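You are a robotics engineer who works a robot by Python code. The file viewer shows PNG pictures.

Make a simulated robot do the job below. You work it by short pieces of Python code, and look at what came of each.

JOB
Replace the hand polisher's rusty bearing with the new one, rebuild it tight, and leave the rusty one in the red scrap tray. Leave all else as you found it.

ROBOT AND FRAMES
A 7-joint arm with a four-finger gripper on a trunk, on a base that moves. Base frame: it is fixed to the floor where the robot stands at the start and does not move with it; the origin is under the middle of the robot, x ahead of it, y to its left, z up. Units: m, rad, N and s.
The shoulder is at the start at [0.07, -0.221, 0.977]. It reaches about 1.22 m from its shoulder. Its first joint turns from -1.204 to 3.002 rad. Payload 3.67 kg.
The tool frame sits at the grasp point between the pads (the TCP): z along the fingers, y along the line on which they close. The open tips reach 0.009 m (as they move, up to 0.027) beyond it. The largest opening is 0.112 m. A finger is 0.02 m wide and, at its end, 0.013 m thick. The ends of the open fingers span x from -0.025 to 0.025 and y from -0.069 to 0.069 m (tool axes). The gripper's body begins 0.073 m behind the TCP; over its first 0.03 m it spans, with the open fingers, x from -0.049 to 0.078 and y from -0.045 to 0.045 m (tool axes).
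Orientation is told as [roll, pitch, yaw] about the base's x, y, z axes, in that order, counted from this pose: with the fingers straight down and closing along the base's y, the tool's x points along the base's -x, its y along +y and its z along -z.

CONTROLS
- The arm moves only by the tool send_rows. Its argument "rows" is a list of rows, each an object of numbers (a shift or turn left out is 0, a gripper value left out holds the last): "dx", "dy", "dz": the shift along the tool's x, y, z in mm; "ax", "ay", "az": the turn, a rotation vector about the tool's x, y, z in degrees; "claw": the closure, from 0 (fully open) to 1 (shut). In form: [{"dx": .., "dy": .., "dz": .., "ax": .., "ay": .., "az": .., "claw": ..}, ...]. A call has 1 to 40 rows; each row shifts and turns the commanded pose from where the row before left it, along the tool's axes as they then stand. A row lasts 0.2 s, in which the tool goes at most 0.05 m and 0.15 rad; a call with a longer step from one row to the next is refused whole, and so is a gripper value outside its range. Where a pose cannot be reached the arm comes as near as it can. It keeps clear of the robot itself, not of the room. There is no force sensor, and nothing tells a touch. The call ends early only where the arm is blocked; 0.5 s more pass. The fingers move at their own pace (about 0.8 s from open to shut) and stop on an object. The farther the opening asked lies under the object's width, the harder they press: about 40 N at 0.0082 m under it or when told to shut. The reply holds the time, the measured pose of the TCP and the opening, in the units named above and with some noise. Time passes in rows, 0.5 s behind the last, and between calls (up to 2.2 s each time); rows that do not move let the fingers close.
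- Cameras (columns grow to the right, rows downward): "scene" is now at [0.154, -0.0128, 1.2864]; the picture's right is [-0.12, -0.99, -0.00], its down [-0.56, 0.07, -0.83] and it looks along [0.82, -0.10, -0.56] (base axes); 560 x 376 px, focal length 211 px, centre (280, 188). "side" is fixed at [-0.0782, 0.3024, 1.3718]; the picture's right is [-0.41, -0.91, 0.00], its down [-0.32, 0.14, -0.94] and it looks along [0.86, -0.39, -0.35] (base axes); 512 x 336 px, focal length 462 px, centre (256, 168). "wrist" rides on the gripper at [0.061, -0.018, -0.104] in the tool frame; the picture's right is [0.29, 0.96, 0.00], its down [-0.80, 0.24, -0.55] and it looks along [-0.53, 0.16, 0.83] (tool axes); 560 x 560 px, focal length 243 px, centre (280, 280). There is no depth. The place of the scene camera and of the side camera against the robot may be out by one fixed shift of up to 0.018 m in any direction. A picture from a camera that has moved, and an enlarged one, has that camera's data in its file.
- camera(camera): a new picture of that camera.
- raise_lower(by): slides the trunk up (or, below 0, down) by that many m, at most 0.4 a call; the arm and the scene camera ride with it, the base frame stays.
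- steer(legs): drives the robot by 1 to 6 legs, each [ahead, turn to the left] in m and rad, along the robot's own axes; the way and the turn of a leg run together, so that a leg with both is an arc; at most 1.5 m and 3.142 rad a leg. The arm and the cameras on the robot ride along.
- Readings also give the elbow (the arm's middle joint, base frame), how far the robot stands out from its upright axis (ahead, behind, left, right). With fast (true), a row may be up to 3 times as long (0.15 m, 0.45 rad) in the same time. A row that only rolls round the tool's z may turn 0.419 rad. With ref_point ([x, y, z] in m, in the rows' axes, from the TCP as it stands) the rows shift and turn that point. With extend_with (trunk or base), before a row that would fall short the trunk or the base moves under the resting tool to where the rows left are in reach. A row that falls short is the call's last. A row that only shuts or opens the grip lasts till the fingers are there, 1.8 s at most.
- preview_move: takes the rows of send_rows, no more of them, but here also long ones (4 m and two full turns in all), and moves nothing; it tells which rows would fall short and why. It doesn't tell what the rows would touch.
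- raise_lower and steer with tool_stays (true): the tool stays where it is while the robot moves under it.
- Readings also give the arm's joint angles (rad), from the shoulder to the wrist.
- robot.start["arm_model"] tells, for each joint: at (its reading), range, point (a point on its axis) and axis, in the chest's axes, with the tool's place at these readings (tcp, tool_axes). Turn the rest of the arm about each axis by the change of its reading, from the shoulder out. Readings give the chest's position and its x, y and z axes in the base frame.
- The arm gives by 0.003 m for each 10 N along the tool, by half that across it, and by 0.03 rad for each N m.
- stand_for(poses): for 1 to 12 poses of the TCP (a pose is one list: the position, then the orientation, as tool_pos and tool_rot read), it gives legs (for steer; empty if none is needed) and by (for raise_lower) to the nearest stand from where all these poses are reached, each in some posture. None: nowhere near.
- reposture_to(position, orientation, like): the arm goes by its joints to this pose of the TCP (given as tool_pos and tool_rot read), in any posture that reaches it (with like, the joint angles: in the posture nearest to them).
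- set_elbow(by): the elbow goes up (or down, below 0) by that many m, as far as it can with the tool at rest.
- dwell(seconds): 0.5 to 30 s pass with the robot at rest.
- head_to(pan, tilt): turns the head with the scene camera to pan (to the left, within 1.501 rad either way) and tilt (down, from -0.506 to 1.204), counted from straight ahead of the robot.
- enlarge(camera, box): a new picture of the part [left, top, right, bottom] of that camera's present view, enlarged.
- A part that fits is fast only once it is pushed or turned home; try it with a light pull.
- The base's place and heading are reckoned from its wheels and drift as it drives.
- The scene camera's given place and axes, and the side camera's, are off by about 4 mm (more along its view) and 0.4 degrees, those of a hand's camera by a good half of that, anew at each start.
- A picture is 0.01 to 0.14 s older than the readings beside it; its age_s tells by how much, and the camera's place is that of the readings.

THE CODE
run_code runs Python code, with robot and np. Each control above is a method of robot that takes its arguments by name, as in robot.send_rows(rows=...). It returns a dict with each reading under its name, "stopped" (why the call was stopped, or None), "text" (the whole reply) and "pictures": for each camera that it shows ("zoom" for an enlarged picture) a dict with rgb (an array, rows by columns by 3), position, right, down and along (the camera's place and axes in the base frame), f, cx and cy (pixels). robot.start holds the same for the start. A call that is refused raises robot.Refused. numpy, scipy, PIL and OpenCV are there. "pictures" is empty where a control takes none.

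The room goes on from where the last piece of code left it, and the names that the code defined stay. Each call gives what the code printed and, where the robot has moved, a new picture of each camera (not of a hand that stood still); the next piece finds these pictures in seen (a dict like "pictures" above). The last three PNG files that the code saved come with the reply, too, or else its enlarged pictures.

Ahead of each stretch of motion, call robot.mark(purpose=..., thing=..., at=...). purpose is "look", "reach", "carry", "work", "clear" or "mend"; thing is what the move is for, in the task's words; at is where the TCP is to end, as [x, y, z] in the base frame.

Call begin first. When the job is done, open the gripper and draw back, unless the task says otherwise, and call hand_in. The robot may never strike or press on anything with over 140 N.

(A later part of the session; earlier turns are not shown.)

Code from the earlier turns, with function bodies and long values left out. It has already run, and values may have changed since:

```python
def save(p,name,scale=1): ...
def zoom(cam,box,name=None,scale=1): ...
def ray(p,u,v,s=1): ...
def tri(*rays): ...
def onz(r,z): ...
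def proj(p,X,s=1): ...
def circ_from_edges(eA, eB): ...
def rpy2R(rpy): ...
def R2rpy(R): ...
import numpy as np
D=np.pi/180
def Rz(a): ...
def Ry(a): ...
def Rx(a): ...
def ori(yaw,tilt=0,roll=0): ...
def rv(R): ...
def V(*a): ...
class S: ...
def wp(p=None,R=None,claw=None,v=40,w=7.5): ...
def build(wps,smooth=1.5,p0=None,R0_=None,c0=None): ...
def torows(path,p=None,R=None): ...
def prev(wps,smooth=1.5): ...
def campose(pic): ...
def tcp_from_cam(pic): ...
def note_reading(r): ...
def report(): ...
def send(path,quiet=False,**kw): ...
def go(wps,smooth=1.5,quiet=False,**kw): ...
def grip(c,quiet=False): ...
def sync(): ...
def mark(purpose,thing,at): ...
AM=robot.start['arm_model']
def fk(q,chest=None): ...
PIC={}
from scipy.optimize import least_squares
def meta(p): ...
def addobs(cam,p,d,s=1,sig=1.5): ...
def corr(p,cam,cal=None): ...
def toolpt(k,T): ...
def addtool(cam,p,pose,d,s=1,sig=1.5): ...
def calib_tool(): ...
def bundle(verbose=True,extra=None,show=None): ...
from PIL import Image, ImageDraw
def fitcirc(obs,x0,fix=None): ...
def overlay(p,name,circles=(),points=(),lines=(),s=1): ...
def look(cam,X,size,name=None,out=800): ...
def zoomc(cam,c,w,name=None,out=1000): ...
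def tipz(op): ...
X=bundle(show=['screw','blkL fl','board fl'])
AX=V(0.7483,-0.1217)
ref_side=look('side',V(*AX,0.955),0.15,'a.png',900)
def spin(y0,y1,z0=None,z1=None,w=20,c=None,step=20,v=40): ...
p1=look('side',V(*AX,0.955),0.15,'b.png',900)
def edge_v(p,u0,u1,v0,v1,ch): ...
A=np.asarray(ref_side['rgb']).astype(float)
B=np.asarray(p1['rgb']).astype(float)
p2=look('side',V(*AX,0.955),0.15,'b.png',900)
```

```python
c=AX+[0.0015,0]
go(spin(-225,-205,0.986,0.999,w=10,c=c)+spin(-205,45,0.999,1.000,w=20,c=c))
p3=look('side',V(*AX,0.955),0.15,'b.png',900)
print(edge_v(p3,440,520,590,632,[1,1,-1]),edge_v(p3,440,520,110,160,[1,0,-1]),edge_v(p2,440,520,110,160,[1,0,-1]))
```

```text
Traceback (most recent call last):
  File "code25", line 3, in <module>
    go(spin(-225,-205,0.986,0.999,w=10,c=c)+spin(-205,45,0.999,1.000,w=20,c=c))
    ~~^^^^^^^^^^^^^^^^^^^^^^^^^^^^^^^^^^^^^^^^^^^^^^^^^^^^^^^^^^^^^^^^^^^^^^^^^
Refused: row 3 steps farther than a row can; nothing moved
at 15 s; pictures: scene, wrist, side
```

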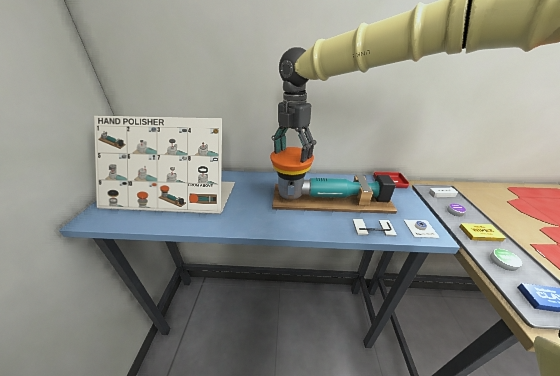

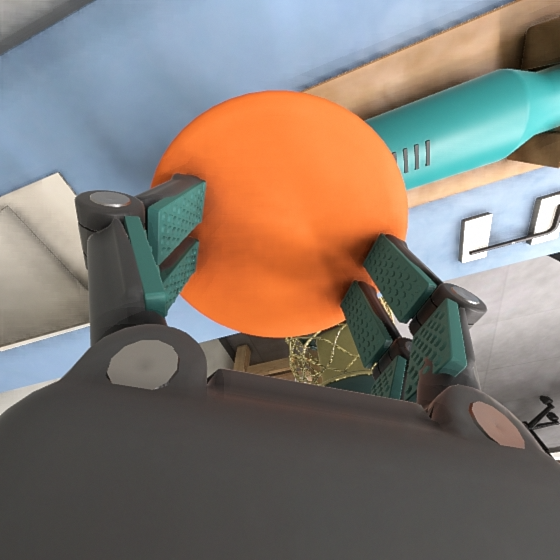

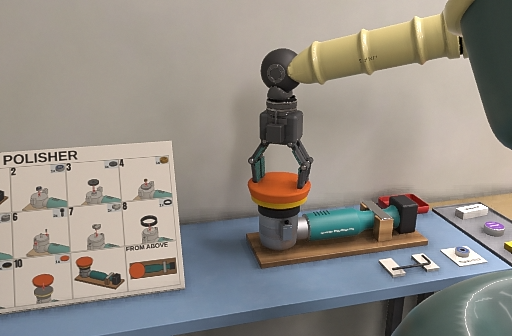

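```python
def rollpath(deg,last=None,w=21,c=None):
    "pure roll about the tool axis; deg>0 = anticlockwise seen from above for a hand pointing down"
    p,R,c0=last if last else (S.p,S.R,S.c); c=c0 if c is None else c
    n=int(np.ceil(abs(deg)/w+1)); wt=np.ones(n)
    if n>2: wt[0]=wt[-1]=0.5
    a=np.cumsum(wt)/wt.sum()*deg
    return [(p.copy(),R@Rz(-x*D),c) for x in a]
def bld(wps,last=None,smooth=1.0):
    return build(wps,smooth) if last is None else build(wps,smooth,last[0],last[1],last[2])
pa=bld([wp(V(*c,0.9995),ori(-215),v=7)])
pa+=rollpath(260,pa[-1])
send(pa)
p3=look('side',V(*AX,0.955),0.15,'b.png',900)
print(edge_v(p3,440,520,590,632,[1,1,-1]),edge_v(p3,440,520,110,160,[1,0,-1]),edge_v(p2,440,520,110,160,[1,0,-1]))
```

```text
t 18.5 stopped None | meas [ 0.748  -0.1207  1.0073] rpy [-0.37 -0.43 44.72] | meas-cmd mm [-1.78  0.95  7.85] deg [ 0.04 -0.57 -0.28] | open 0.0862 
   q [ 2.004  0.648  1.466  1.66   1.922  1.693 -2.904] elbow [0.4665, -0.5056, 1.1565] chest z 0.9767 base [-0.0014, -0.0006, -0.003]
621.7001554880203 122.42181069958848 139.0785391079509
at 18 s; pictures: scene, wrist, side, b.png
```

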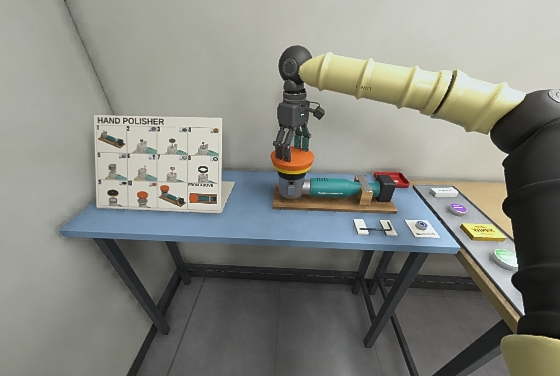

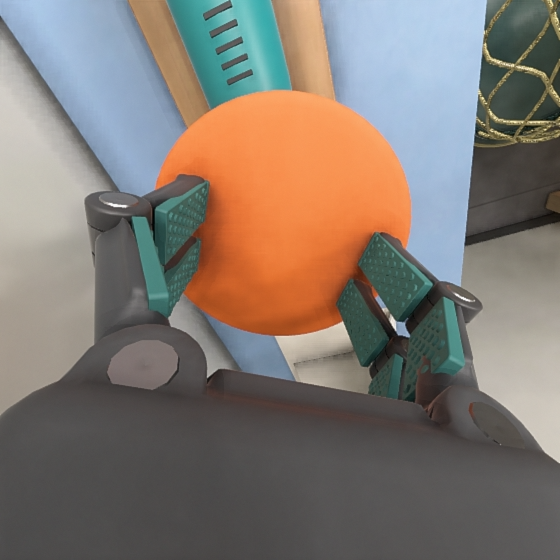

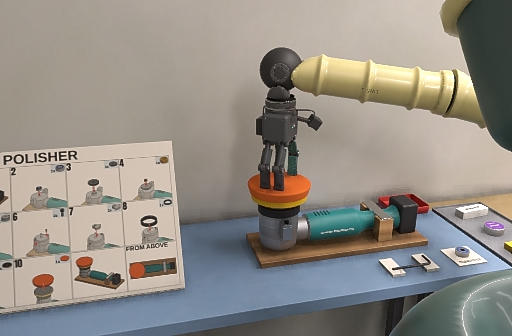

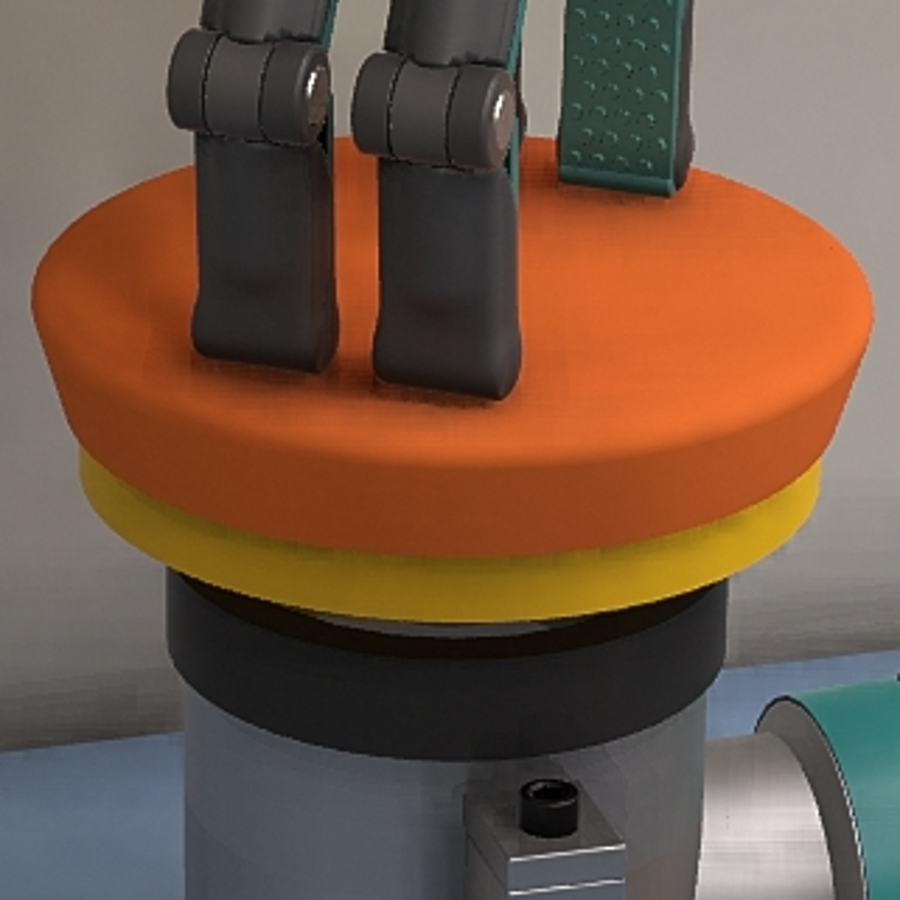

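```python
def plate_rise(name=None):
    p=look('side',V(0.7483,-0.1217,0.955),0.15,name,900)
    im=np.asarray(p['rgb']).astype(float)[480:660,440:520].mean(1)
    yel=(im[:,1]-im[:,2])
    i=np.where((yel>60)&(im[:,1]>0.62*im[:,0]))[0].max()+480
    return (628.6-edge_v(p,440,520,i-8,i+8,[1,1,-1]))/5.75
rise=plate_rise(); print(rise)
YAW=45
def stroke(sign,zc,press=0.005,y_lo=-280,y_hi=40,lift=0.005,w=21):
    global YAW
    a,b=(y_lo,y_hi) if sign>0 else (y_hi,y_lo)
    pa=bld([wp(V(*c,zc+lift),v=10)],smooth=0.5)
    pa+=rollpath(a-YAW,pa[-1],w=23)
    pa+=bld([wp(V(*c,zc-press),v=7)],pa[-1],smooth=0.5)
    pa+=rollpath(b-a,pa[-1],w=w)
    YAW=b
    return send(pa)
for i in range(2):
    ok=stroke(1,1.0058+rise/1000)
    r2=plate_rise('b.png'); print('rise',r2); d=r2-rise; rise=r2
    if not ok or d<1.1: break
```

```text
1.2010155864306358
t 26.3 stopped None | meas [ 0.7481 -0.1217  1.0088] rpy [-0.19 -0.16 39.47] | meas-cmd mm [-1.73  0.04  6.82] deg [-0.04 -0.24 -0.53] | open 0.086 
   q [ 2.009  0.648  1.461  1.656  1.929  1.695 -2.817] elbow [0.4667, -0.5088, 1.1579] chest z 0.9768 base [-0.0014, -0.0006, -0.003]
rise 2.5138029588815103
t 33.9 stopped None | meas [ 0.7474 -0.121   1.0101] rpy [-0.11 -0.2  39.48] | meas-cmd mm [-2.37  0.7   6.77] deg [ 0.04 -0.23 -0.52] | open 0.0855 
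   q [ 2.007  0.648  1.466  1.655  1.93   1.7   -2.817] elbow [0.4685, -0.5091, 1.1558] chest z 0.9761 base [-0.0014, -0.0006, -0.003]
rise 3.869234756690216
at 34 s; pictures: scene, wrist, side, b.png
```

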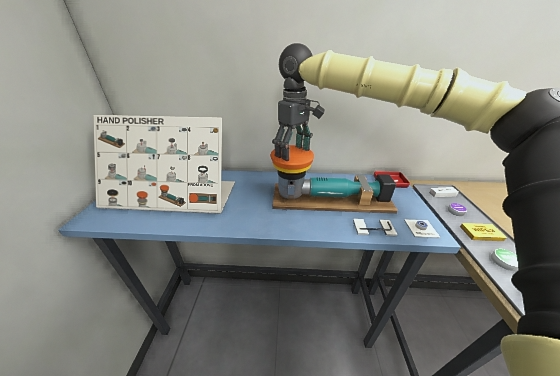

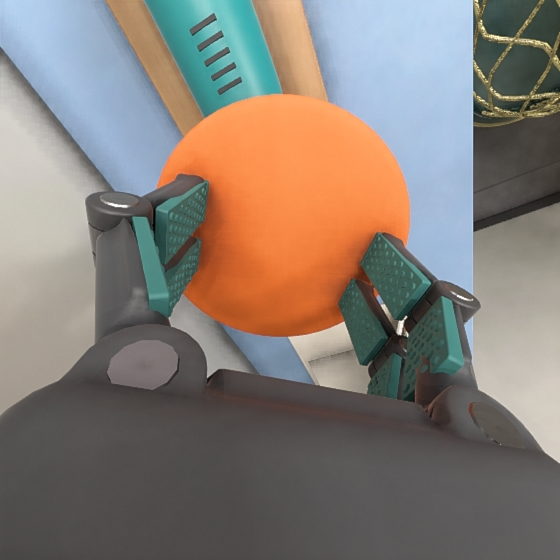

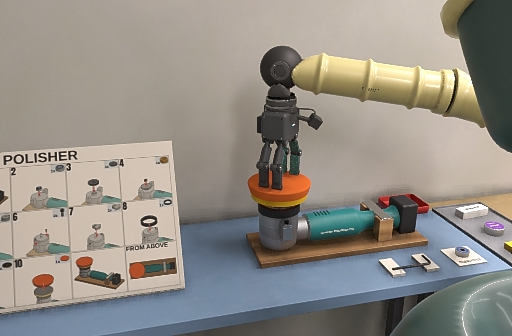

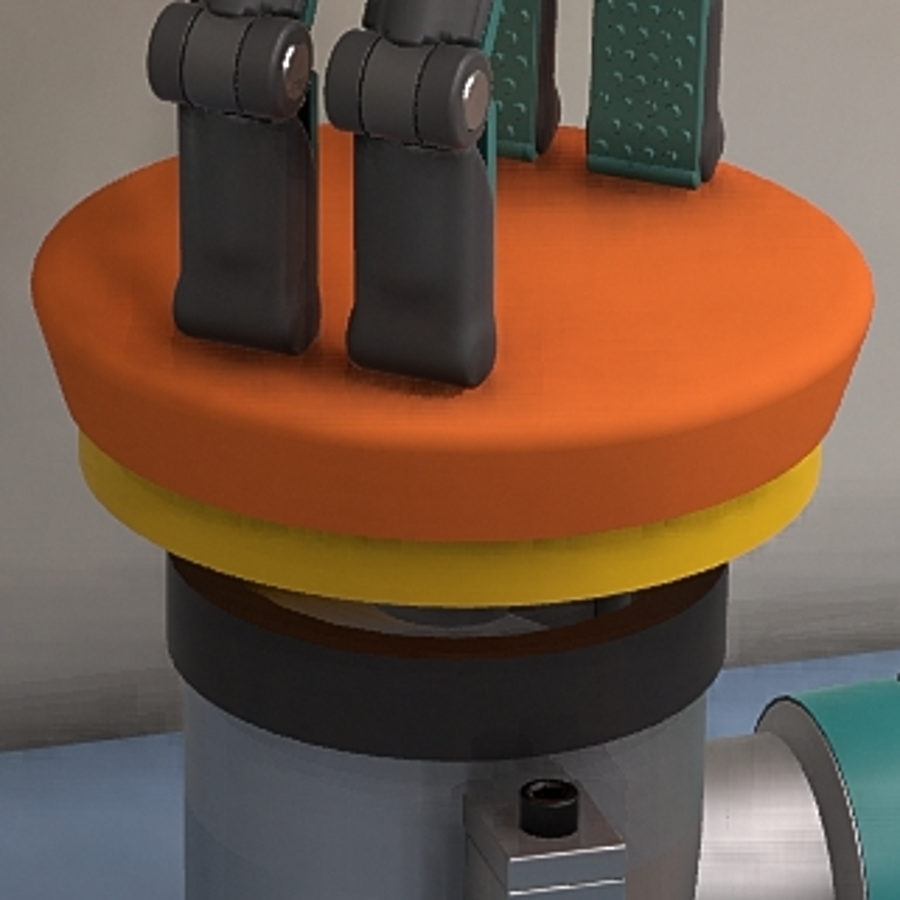

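```python
for i in range(3):
    ok=stroke(1,1.0062+rise/1000,press=0.004)
    r2=plate_rise('b.png'); print('rise',r2); d=r2-rise; rise=r2
    if not ok or d<1.15: break
```

```text
t 41.5 stopped None | meas [ 0.7472 -0.1208  1.0126] rpy [-0.26 -0.29 39.54] | meas-cmd mm [-2.63  0.92  6.56] deg [-0.02 -0.39 -0.46] | open 0.0861 
   q [ 2.014  0.646  1.459  1.655  1.932  1.695 -2.82 ] elbow [0.4649, -0.5039, 1.1633] chest z 0.9768 base [-0.0014, -0.0006, -0.003]
rise 5.128610113987021
t 49.1 stopped None | meas [ 0.746  -0.1205  1.0126] rpy [ 0.04 -0.19 39.33] | meas-cmd mm [-3.83  1.2   5.29] deg [ 0.15 -0.12 -0.67] | open 0.0855 
   q [ 2.012  0.646  1.463  1.651  1.934  1.7   -2.817] elbow [0.468, -0.5057, 1.1591] chest z 0.9764 base [-0.0014, -0.0006, -0.003]
rise 5.868622957459731
at 49 s; pictures: scene, wrist, side, b.png
```

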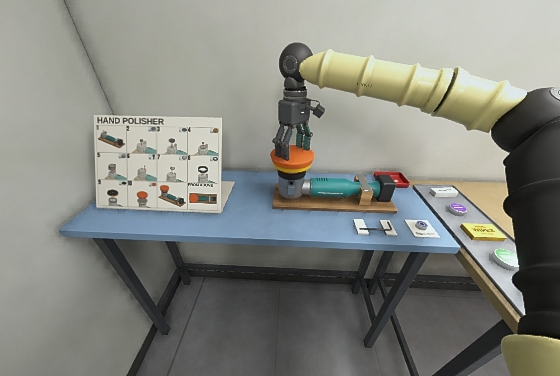

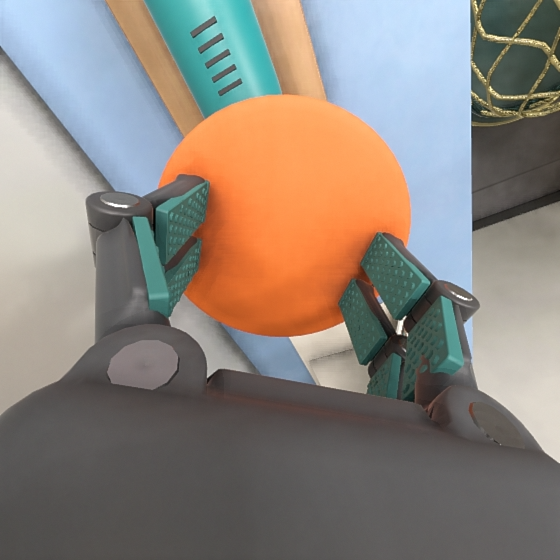

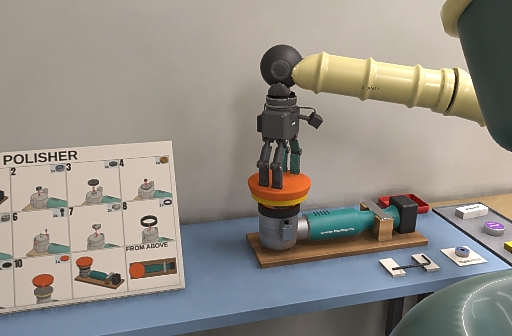

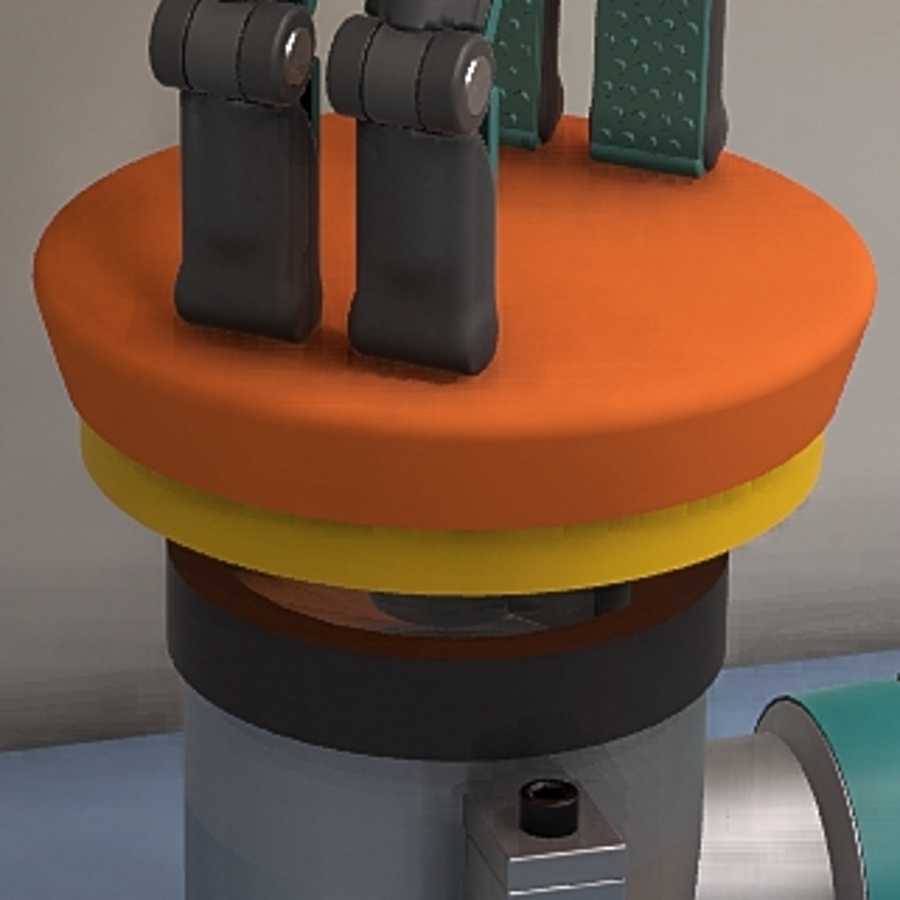

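```python
TH=-10.3
U=V(np.cos(TH*D),np.sin(TH*D),0);Wd=V(-np.sin(TH*D),np.cos(TH*D),0)
def T(u,w,z): return V(AX[0],AX[1],0)+U*u+Wd*w+V(0,0,z)
def toT(p): d=np.array(p)-V(AX[0],AX[1],0); return V(d@U,d@Wd,p[2])
def hd(h): return V(np.cos(h*D),np.sin(h*D),0)
calib_tool()
for h in (-10,5,20):
  for h2,w2 in ((-10,0.16),(10,0.16)):
    A0=V(*AX,0)
    way=[wp(V(*AX,1.03),ori(40),v=15),wp(A0-0.04*hd(h)+V(0,0,1.05),ori(h,20,20)),wp(A0-0.10*hd(h)+V(0,0,1.03),ori(h,55,65)),wp(A0-0.125*hd(h)+V(0,0,0.975),ori(h,90,90)),
     wp(A0-0.0755*hd(h)+V(0,0,0.975)),wp(A0-0.0755*hd(h)+V(0,0,1.01)),wp(T(-0.165,w2,0.93)-0.0755*hd(h2),ori(h2,90,90)),wp(T(-0.165,w2,0.835)-0.0755*hd(h2)),wp(T(-0.165,w2,0.835)-0.11*hd(h2))]
    print(h,h2,prev(way))
```

```text
n 11 cp [ 0.0607 -0.0174 -0.1047] sd [0.0009 0.001  0.0008]
-10 -10 (38, 'would fall short: row 25 (row 25: joint 4 at its end (1 is at the shoulder); short by 0.011 m and 0.122 rad; another posture of the arm reaches the last pose; with extend_with the robot looks for a place from which the rows are in reach)')
-10 10 (37, 'would fall short: row 24, 25, 30, 31, 32, 33, 34, 35, 36, 37 (row 24: joint 4 at its end (1 is at the shoulder); short by 0.005 m and 0.052 rad; the last pose is in reach with the trunk moved by 0.1 m; with extend_with the robot looks for a place from which the rows are in reach)')
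5 -10 (36, 'would fall short: row 21, 22, 23, 30, 31, 32, 33, 34, 35, 36 (row 21: joint 4 at its end (1 is at the shoulder); short by 0.01 m and 0.122 rad; another posture of the arm reaches the last pose; with extend_with the robot looks for a place from which the rows are in reach)')
5 10 (36, 'would fall short: row 21, 22, 23, 29, 30, 31, 32, 33, 34, 35, 36 (row 21: joint 4 at its end (1 is at the shoulder); short by 0.007 m and 0.087 rad; the last pose is in reach with the trunk moved by 0.1 m; with extend_with the robot looks for a place from which the rows are in reach)')
20 -10 (35, 'would fall short: row 20, 21, 26, 27, 28, 29, 30, 31, 32, 33, 34, 35 (row 20: joint 4 at its end (1 is at the shoulder); short by 0.009 m and 0.105 rad; another posture of the arm reaches the last pose; with extend_with the robot looks for a place from which the rows are in reach)')
20 10 (34, 'would fall short: row 20, 21, 26, 27, 28, 29, 30, 31, 32, 33, 34 (row 20: joint 4 at its end (1 is at the shoulder); short by 0.012 m and 0.14 rad; the last pose is in reach with the trunk moved by 0.1 m; with extend_with the robot looks for a place from which the rows are in reach)')
at 49 s; pictures: scene, wrist, side
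```

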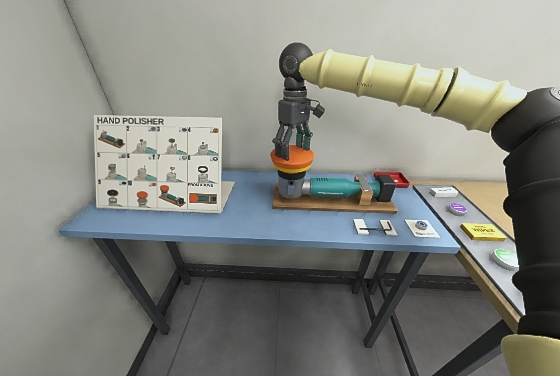

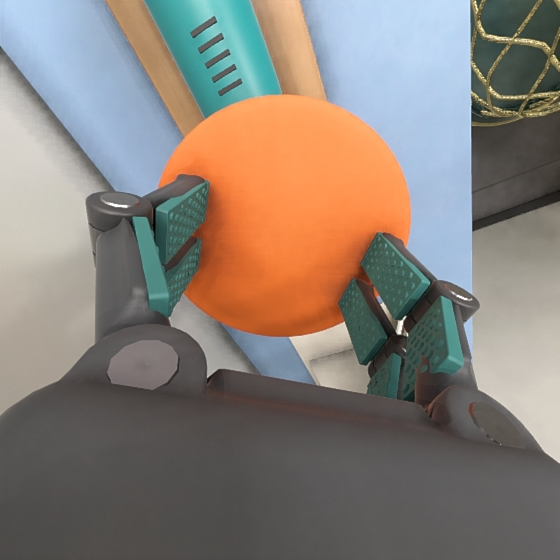

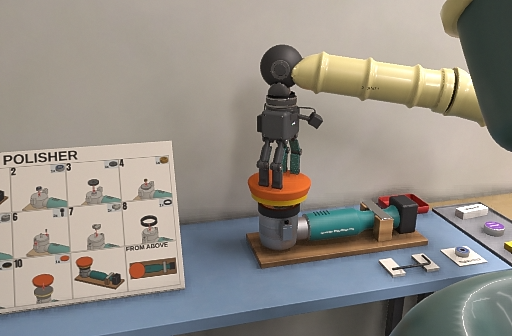

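```python
LIM=np.array(AM['range'])
def ik(p,R,chest_z,q0,wreg=0.003):
    ch=V(0,0,chest_z)
    def f(q):
        pp,RR,_=fk(q,ch); return np.concatenate([(pp-p),0.3*rv(RR@R.T),wreg*(q-q0)])
    s=least_squares(f,np.clip(q0,LIM[:,0]+.051,LIM[:,1]-.051),bounds=(LIM[:,0]+.05,LIM[:,1]-.05))
    return s.x,float(np.linalg.norm(s.fun[:6]))
def track(path,chest_z,q0=None,every=2,verbose=False):
    q=S.q.copy() if q0 is None else q0; worst=0; out=[]
    for i,(p,R,c) in enumerate(path[::every]+[path[-1]]):
        q,e=ik(p,R,chest_z,q); worst=max(worst,e); out.append(q)
        if verbose: print(i*every,np.round(q,2),round(e,4),fk(q,V(0,0,chest_z))[2][3])
    return np.array(out),worst
for dz in (0.1,0.15,0.2,0.25):
    h=-10;h2=-10;w2=0.16
    way=[wp(A0-0.04*hd(h)+V(0,0,1.09),ori(h,30,30)),wp(A0-0.10*hd(h)+V(0,0,1.03),ori(h,65,75)),wp(A0-0.115*hd(h)+V(0,0,0.975),ori(h,90,90)),
     wp(A0-0.0755*hd(h)+V(0,0,0.975)),wp(A0-0.0755*hd(h)+V(0,0,1.01)),wp(T(-0.165,w2,0.93)-0.0755*hd(h2),ori(h2,90,90)),wp(T(-0.165,w2,0.835)-0.0755*hd(h2)),wp(T(-0.165,w2,0.835)-0.11*hd(h2))]
    qs,e=track(build(way,1.5,S.p+V(0,0,dz)),0.977+dz)
    print(dz,round(e,4),'max',qs.max(0).round(2),'min',qs.min(0).round(2),'end',qs[-1].round(2),fk(qs[-1],V(0,0,0.977+dz))[2][3])
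poses=[list(A0-0.115*hd(-10)+V(0,0,0.975))+list(R2rpy(ori(-10,90,90))),list(T(-0.165,0.16,0.835)-0.11*hd(-10))+list(R2rpy(ori(-10,90,90))),list(V(*AX,0.9))+[0,0,0],list(V(0.8,-0.55,0.87))+[0,0,0]]
print(robot.stand_for(poses=[[float(x) for x in p] for p in poses])['text'])
```

```text
0.1 0.0417 max [2.26 0.79 1.46 2.46 1.92 1.96 1.41] min [ 1.79 -0.35  0.73  1.67 -0.02  1.45 -2.79] end [ 2.09 -0.35  0.75  2.34  0.87  1.96  1.41] [ 0.4984 -0.0189  1.2941]
0.15 0.0027 max [2.04 0.79 1.74 2.46 1.92 1.96 0.35] min [ 0.64  0.29  1.11  1.67 -1.02  1.42 -2.78] end [ 0.64  0.29  1.57  2.24 -1.02  1.96 -0.33] [ 0.3728 -0.3368  0.7189]
0.2 0.0001 max [2.01 0.79 1.64 2.45 1.92 1.96 0.34] min [ 0.64  0.31  1.1   1.67 -1.02  1.39 -2.78] end [ 0.64  0.31  1.5   2.17 -1.02  1.96 -0.21] [ 0.3708 -0.3471  0.7705]
0.25 0.0001 max [2.   0.79 1.55 2.42 1.92 1.96 0.34] min [ 0.65  0.32  1.11  1.67 -1.01  1.36 -2.78] end [ 0.65  0.32  1.44  2.09 -1.01  1.96 -0.1 ] [ 0.3697 -0.3515  0.8211]
legs: []
by: 0.0
at 49 s; pictures: scene, wrist, side
```

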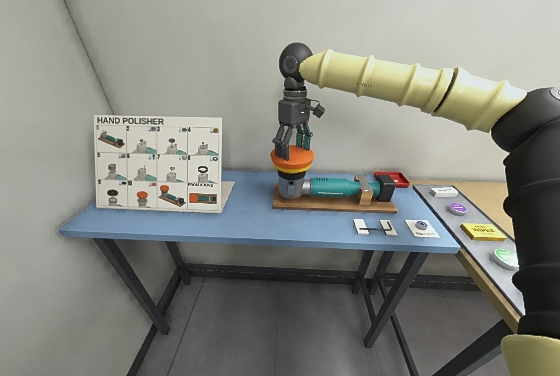

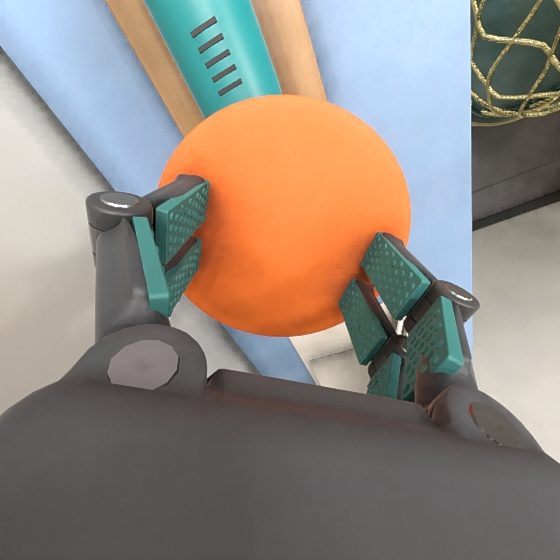

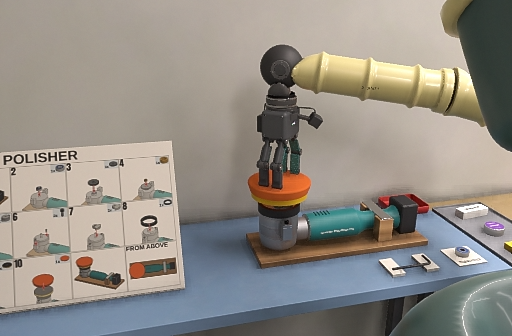

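```python
for dz in (0.2,0.25):
  for h,h2 in ((0,0),(10,5),(15,12)):
    w2=0.16
    way=[wp(A0-0.04*hd(h)+V(0,0,1.09),ori(h,30,30)),wp(A0-0.10*hd(h)+V(0,0,1.03),ori(h,65,75)),wp(A0-0.115*hd(h)+V(0,0,0.975),ori(h,90,90)),
     wp(A0-0.0755*hd(h)+V(0,0,0.975)),wp(A0-0.0755*hd(h)+V(0,0,1.01)),wp(T(-0.165,w2,0.93)-0.0755*hd(h2),ori(h2,90,90)),wp(T(-0.165,w2,0.835)-0.0755*hd(h2)),wp(T(-0.165,w2,0.835)-0.11*hd(h2))]
    qs,e=track(build(way,1.5,S.p+V(0,0,dz)),0.977+dz)
    el=np.array([fk(q,V(0,0,0.977+dz))[2][3] for q in qs])
    print(dz,h,h2,round(e,4),'max',qs.max(0).round(2),'end',qs[-1].round(2),'elbow end',el[-1].round(2),'max x',el[:,0].max().round(2),'min z',el[:,2].min().round(2))
```

```text
0.2 0 0 0.0133 max [2.   0.9  1.46 2.46 1.92 1.96 0.2 ] end [ 0.87  0.39  1.27  2.26 -0.86  1.96 -0.02] elbow end [ 0.44 -0.39  0.85] max x 0.51 min z 0.85
0.2 10 5 0.0207 max [2.   1.03 1.47 2.46 1.92 1.87 0.13] end [ 0.91  0.45  1.23  2.29 -0.85  1.87  0.02] elbow end [ 0.44 -0.42  0.87] max x 0.47 min z 0.87
0.2 15 12 0.0142 max [2.   1.11 1.56 2.46 1.92 1.67 0.12] end [ 0.83  0.57  1.31  2.33 -0.9   1.64 -0.  ] elbow end [ 0.4  -0.47  0.86] max x 0.47 min z 0.86
0.25 0 0 0.0 max [2.   0.9  1.46 2.46 1.92 1.96 0.21] end [ 0.88  0.38  1.2   2.18 -0.86  1.96  0.08] elbow end [ 0.44 -0.38  0.9 ] max x 0.49 min z 0.9
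0.25 10 5 0.0042 max [2.   1.03 1.47 2.46 1.92 1.79 0.17] end [ 0.81  0.47  1.26  2.21 -0.93  1.79  0.05] elbow end [ 0.41 -0.43  0.89] max x 0.47 min z 0.89
0.25 15 12 0.001 max [2.   1.1  1.55 2.46 1.92 1.67 0.17] end [ 0.74  0.58  1.34  2.25 -0.97  1.57  0.04] elbow end [ 0.37 -0.48  0.89] max x 0.47 min z 0.89
at 49 s; pictures: none, as the robot has not moved
```

```python
def track2(path,ch,q0=None,every=2):
    off=V(ch[0],ch[1],0)
    qs,e=track([(p-off,R,c) for p,R,c in path],ch[2],q0,every)
    el=np.array([fk(q,ch)[2][3] for q in qs]); return qs,e,el
for bx,dz in ((-0.1,0.15),(-0.12,0.2),(-0.15,0.1),(-0.15,0.2)):
  for h,h2 in ((-10,-10),(0,0)):
    w2=0.16; ch=V(bx,0,0.977+dz)
    way=[wp(A0-0.04*hd(h)+V(0,0,1.09),ori(h,30,30)),wp(A0-0.10*hd(h)+V(0,0,1.03),ori(h,65,75)),wp(A0-0.115*hd(h)+V(0,0,0.975),ori(h,90,90)),
     wp(A0-0.0755*hd(h)+V(0,0,0.975)),wp(A0-0.0755*hd(h)+V(0,0,1.01)),wp(T(-0.165,w2,0.93)-0.0755*hd(h2),ori(h2,90,90)),wp(T(-0.165,w2,0.835)-0.0755*hd(h2)),wp(T(-0.165,w2,0.835)-0.11*hd(h2))]
    qs,e,el=track2(build(way,1.5,S.p+V(bx,0,dz)),ch)
    print(bx,dz,h,h2,round(e,4),'max',qs.max(0).round(2),'end',qs[-1].round(2),'elbow end',el[-1].round(2),'min z',el[:,2].min().round(2))
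  for P_ in (V(0.81,-0.54,0.86),T(0.057,0,1.0)):
    q,e=ik(P_-V(bx,0,0),ori(-100),0.977+dz,S.q*[1,1,1,1,1,1,0]); print('   far',q.round(2),round(e,4))
```

```text
-0.1 0.15 -10 -10 0.0001 max [2.01 0.75 1.57 2.27 1.92 1.96 0.28] end [ 0.9   0.32  1.51  2.12 -0.73  1.96 -0.11] elbow end [ 0.36 -0.35  0.81] min z 0.81
-0.1 0.15 0 0 0.0 max [2.   0.86 1.46 2.31 1.92 1.94 0.17] end [ 1.19  0.38  1.21  2.21 -0.53  1.94  0.17] elbow end [ 0.42 -0.38  0.93] min z 0.93
   far [ 1.65  0.86  1.3   1.06  1.72  1.42 -1.21] 0.0001
   far [ 1.79  0.5   1.39  1.29  1.78  1.55 -0.63] 0.0
-0.12 0.2 -10 -10 0.0001 max [2.   0.74 1.46 2.2  1.92 1.96 0.29] end [ 0.96  0.32  1.39  2.03 -0.66  1.96  0.06] elbow end [ 0.36 -0.35  0.88] min z 0.88
-0.12 0.2 0 0 0.0 max [2.   0.85 1.46 2.24 1.92 1.84 0.18] end [ 1.09  0.41  1.25  2.11 -0.61  1.84  0.18] elbow end [ 0.38 -0.39  0.94] min z 0.94
   far [ 1.58  0.8   1.31  0.95  1.73  1.37 -1.26] 0.0001
   far [ 1.74  0.47  1.37  1.23  1.75  1.5  -0.66] 0.0
-0.15 0.1 -10 -10 0.0001 max [2.03 0.71 1.5  2.18 1.92 1.96 0.25] end [ 1.06  0.33  1.5   2.11 -0.55  1.96 -0.06] elbow end [ 0.36 -0.35  0.83] min z 0.83
-0.15 0.1 0 0 0.0 max [2.01 0.84 1.46 2.22 1.92 1.86 0.18] end [ 1.29  0.41  1.27  2.2  -0.4   1.86  0.18] elbow end [ 0.39 -0.39  0.93] min z 0.93
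   far [ 1.67  0.73  1.33  0.83  1.75  1.5  -1.32] 0.0001
   far [ 1.81  0.4   1.4   1.06  1.8   1.62 -0.75] 0.0001
-0.15 0.2 -10 -10 0.0 max [2.   0.72 1.46 2.13 1.92 1.96 0.28] end [ 1.07  0.31  1.32  1.98 -0.55  1.96  0.16] elbow end [ 0.36 -0.34  0.93] min z 0.93
-0.15 0.2 0 0 0.0 max [2.   0.83 1.46 2.18 1.92 1.77 0.18] end [ 1.09  0.42  1.28  2.07 -0.59  1.77  0.18] elbow end [ 0.35 -0.4   0.94] min z 0.94
   far [ 1.56  0.71  1.32  0.8   1.75  1.38 -1.33] 0.0001
   far [ 1.72  0.42  1.37  1.1   1.76  1.51 -0.73] 0.0001
at 49 s; pictures: none, as the robot has not moved
```

```python
mark('reach','backing plate with its pad',T(-0.0755,0,0.975))
r=robot.raise_lower(by=0.2); print(r['stopped'])
r=robot.steer(legs=[[-0.12,0.0]]); note_reading(r); sync(); report()
e=look('side',V(*AX,0.955),0.15,'a.png',900)
e2=look('scene',T(0,-0.13,0.87),0.5,None,1000)
overlay(e2,'b.png',points=[X[k] for k in X])
```

```text
None
t 55.0 stopped stopped in leg 1: the robot was blocked (the scanner: something stands in the base's way); the commanded pose is now the measured one | meas [ 0.7256 -0.1227  1.207 ] rpy [ 0.11 -0.02 39.8 ] | meas-cmd mm [0. 0. 0.] deg [0. 0. 0.] | open 0.0847 
   q [ 2.005  0.649  1.466  1.656  1.93   1.698 -2.824] elbow [0.4455, -0.5044, 1.3571] chest z 1.175 base [-0.023, 0.0029, -0.001]
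at 55 s; pictures: scene, wrist, side, a.png, b.png
```

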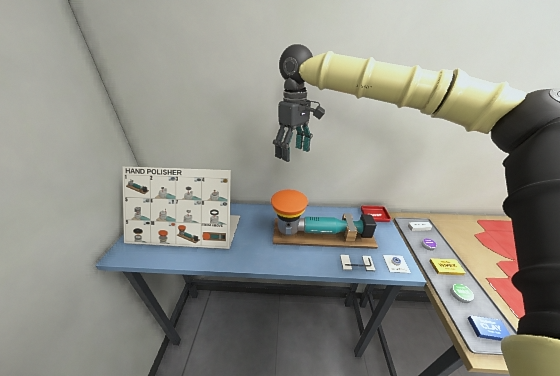

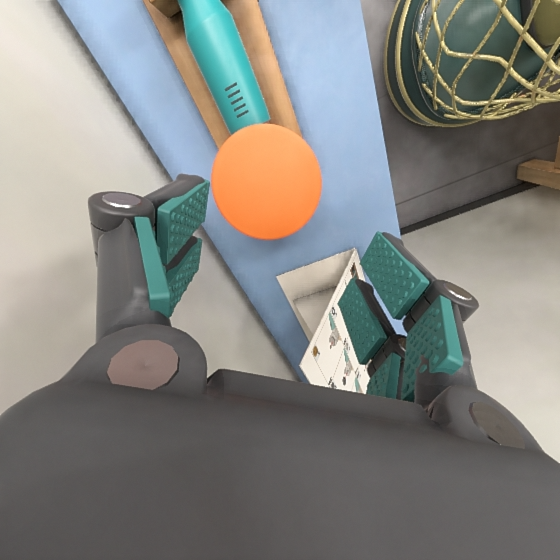

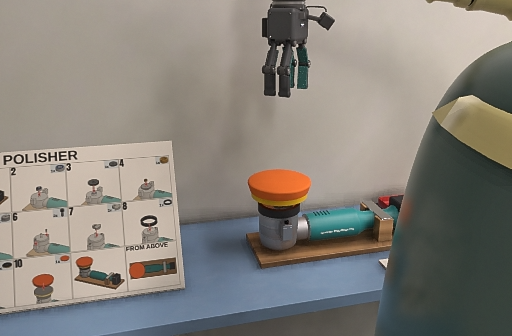

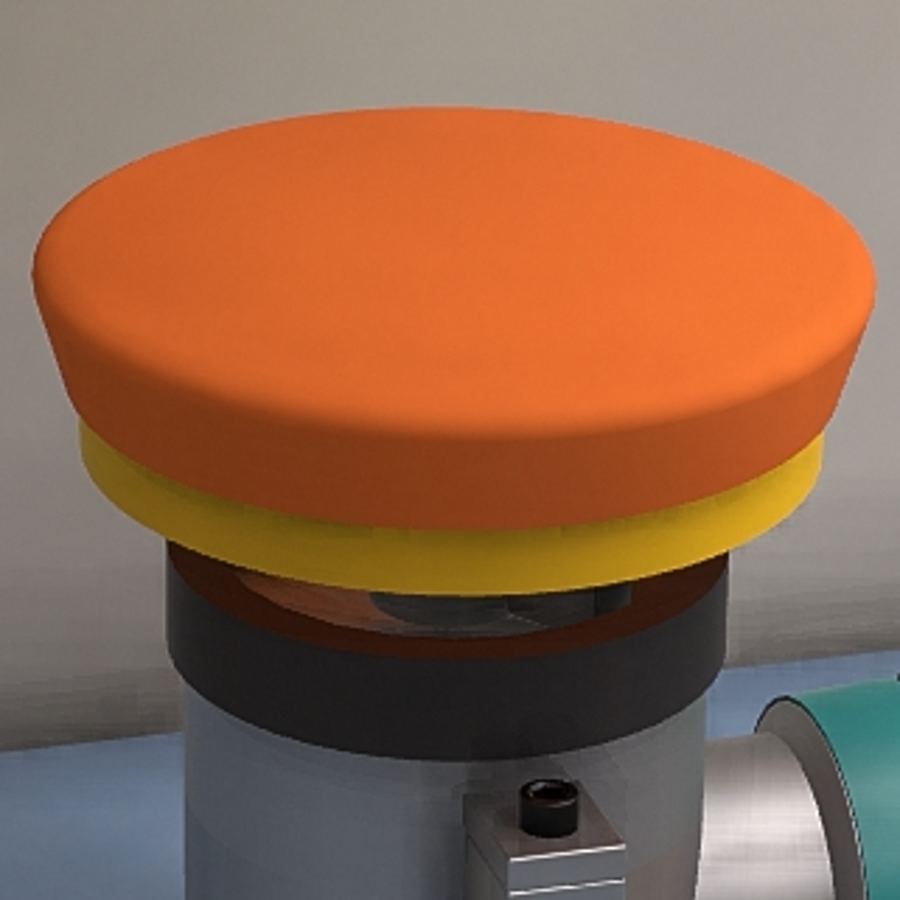

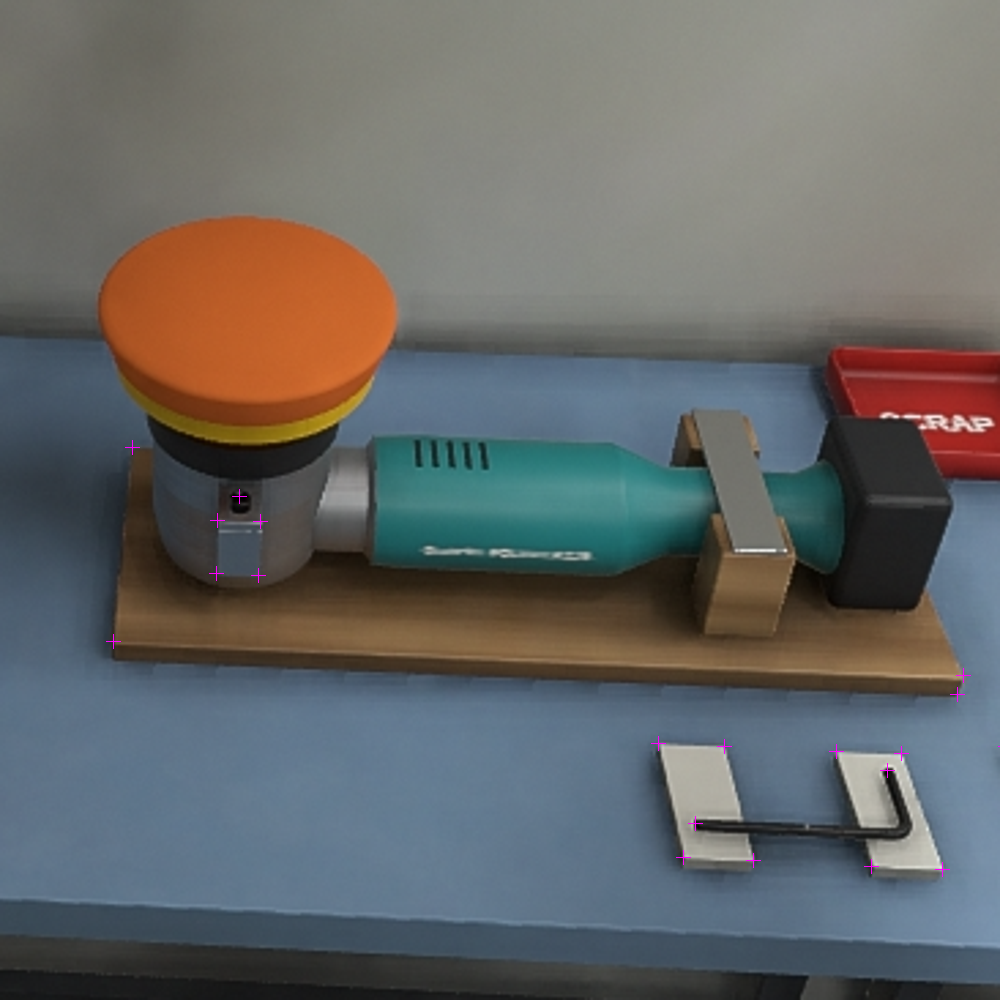

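```python
A0=V(*AX,0)
def platepath(h,h2,w2=0.16,u2=-0.165):
    return [wp(A0-0.05*hd(h)+V(0,0,1.12),ori(h,35,30)),wp(A0-0.10*hd(h)+V(0,0,1.03),ori(h,70,80)),wp(A0-0.108*hd(h)+V(0,0,0.975),ori(h,90,90)),
     wp(A0-0.0755*hd(h)+V(0,0,0.975)),wp(A0-0.0755*hd(h)+V(0,0,1.0)),wp(T(u2,w2,0.96)-0.0755*hd(h2),ori(h2,90,90)),wp(T(u2,w2,0.835)-0.0755*hd(h2)),wp(T(u2,w2,0.835)-0.105*hd(h2))]
for dz in (0,0.05,0.1):
  for h,h2 in ((-5,0),(0,5),(5,10)):
    ch=V(-0.023,0.003,1.175+dz)
    qs,e,el=track2(build(platepath(h,h2),1.5,S.p+V(0,0,dz)),ch)
    print(dz,h,h2,round(e,4),'max',qs.max(0).round(2),'end',qs[-1].round(2),'elbow end',el[-1].round(2),'min z',el[:,2].min().round(2), prev(platepath(h,h2)) if dz==0 else '')
```

```text
0 -5 0 0.0 max [2.01 0.85 1.46 2.43 1.92 1.96 0.22] end [ 0.95  0.4   1.25  2.24 -0.78  1.95  0.04] elbow end [ 0.44 -0.39  0.88] min z 0.88 (35, 'every row is in reach')
0 0 5 0.0 max [2.   0.91 1.46 2.44 1.92 1.93 0.18] end [ 1.09  0.41  1.12  2.27 -0.71  1.93  0.16] elbow end [ 0.47 -0.4   0.93] min z 0.93 (34, 'every row is in reach')
0 5 10 0.0 max [2.   0.97 1.47 2.46 1.92 1.76 0.15] end [ 1.01  0.51  1.19  2.3  -0.79  1.76  0.11] elbow end [ 0.44 -0.44  0.91] min z 0.91 (34, 'every row is in reach')
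0.05 -5 0 0.0 max [2.   0.85 1.46 2.4  1.92 1.96 0.23] end [ 0.95  0.38  1.17  2.15 -0.78  1.95  0.15] elbow end [ 0.44 -0.38  0.93] min z 0.93 
0.05 0 5 0.0 max [2.   0.91 1.46 2.42 1.92 1.86 0.21] end [ 0.98  0.43  1.13  2.19 -0.79  1.86  0.18] elbow end [ 0.44 -0.41  0.94] min z 0.94 
0.05 5 10 0.0 max [2.   0.97 1.46 2.43 1.92 1.69 0.18] end [ 0.91  0.53  1.21  2.21 -0.87  1.69  0.14] elbow end [ 0.41 -0.45  0.93] min z 0.93 
0.1 -5 0 0.0 max [2.   0.85 1.46 2.37 1.92 1.96 0.25] end [ 0.95  0.36  1.1   2.07 -0.77  1.95  0.25] elbow end [ 0.44 -0.37  0.97] min z 0.97 
0.1 0 5 0.0 max [2.   0.9  1.46 2.38 1.92 1.8  0.23] end [ 0.89  0.45  1.16  2.1  -0.86  1.8   0.2 ] elbow end [ 0.41 -0.41  0.96] min z 0.96 
0.1 5 10 0.0 max [2.   0.96 1.46 2.39 1.92 1.67 0.21] end [ 0.82  0.53  1.24  2.12 -0.94  1.62  0.17] elbow end [ 0.38 -0.45  0.95] min z 0.95
at 55 s; pictures: scene, wrist, side
```

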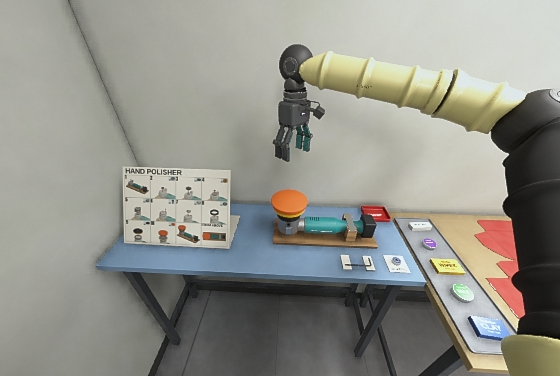

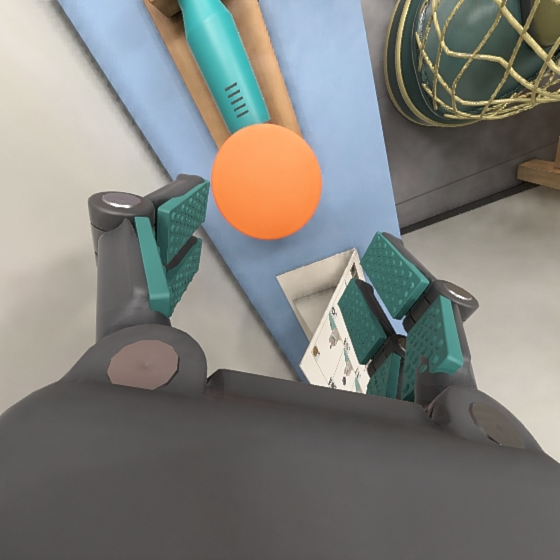

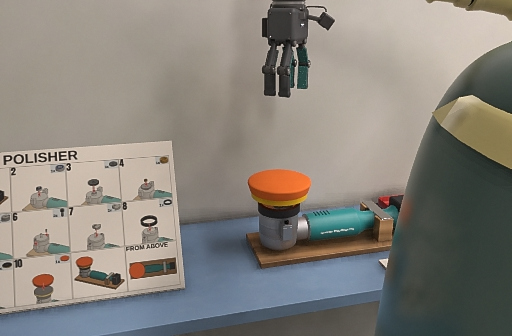

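```python
h=0
mark('reach','backing plate with its pad',A0-0.0755*hd(h)+V(0,0,0.975))
go([wp(A0-0.06*hd(h)+V(0,0,1.12),ori(h,35,30),0.35),wp(A0-0.108*hd(h)+V(0,0,1.03),ori(h,72,80),0.48),wp(A0-0.11*hd(h)+V(0,0,0.975),ori(h,90,90),0.5,v=25)])
wv=look('wrist',V(*AX,0.965),0.2,'a.png',1000)
sv=look('side',A0-0.04*hd(h)+V(0,0,0.965),0.2,'b.png',1000)
```

```text
t 60.2 stopped None | meas [ 0.6403 -0.1222  0.9752] rpy [ 89.98  -0.01 -90.  ] | meas-cmd mm [ 1.97 -0.47  0.16] deg [-0.01  0.02  0.  ] | open 0.056 
   q [ 1.408  0.841  1.208  2.4   -0.428  1.63   0.236] elbow [0.4104, -0.5868, 1.0988] chest z 1.177 base [-0.023, 0.0029, -0.001]
at 60 s; pictures: scene, wrist, side, a.png, b.png
```

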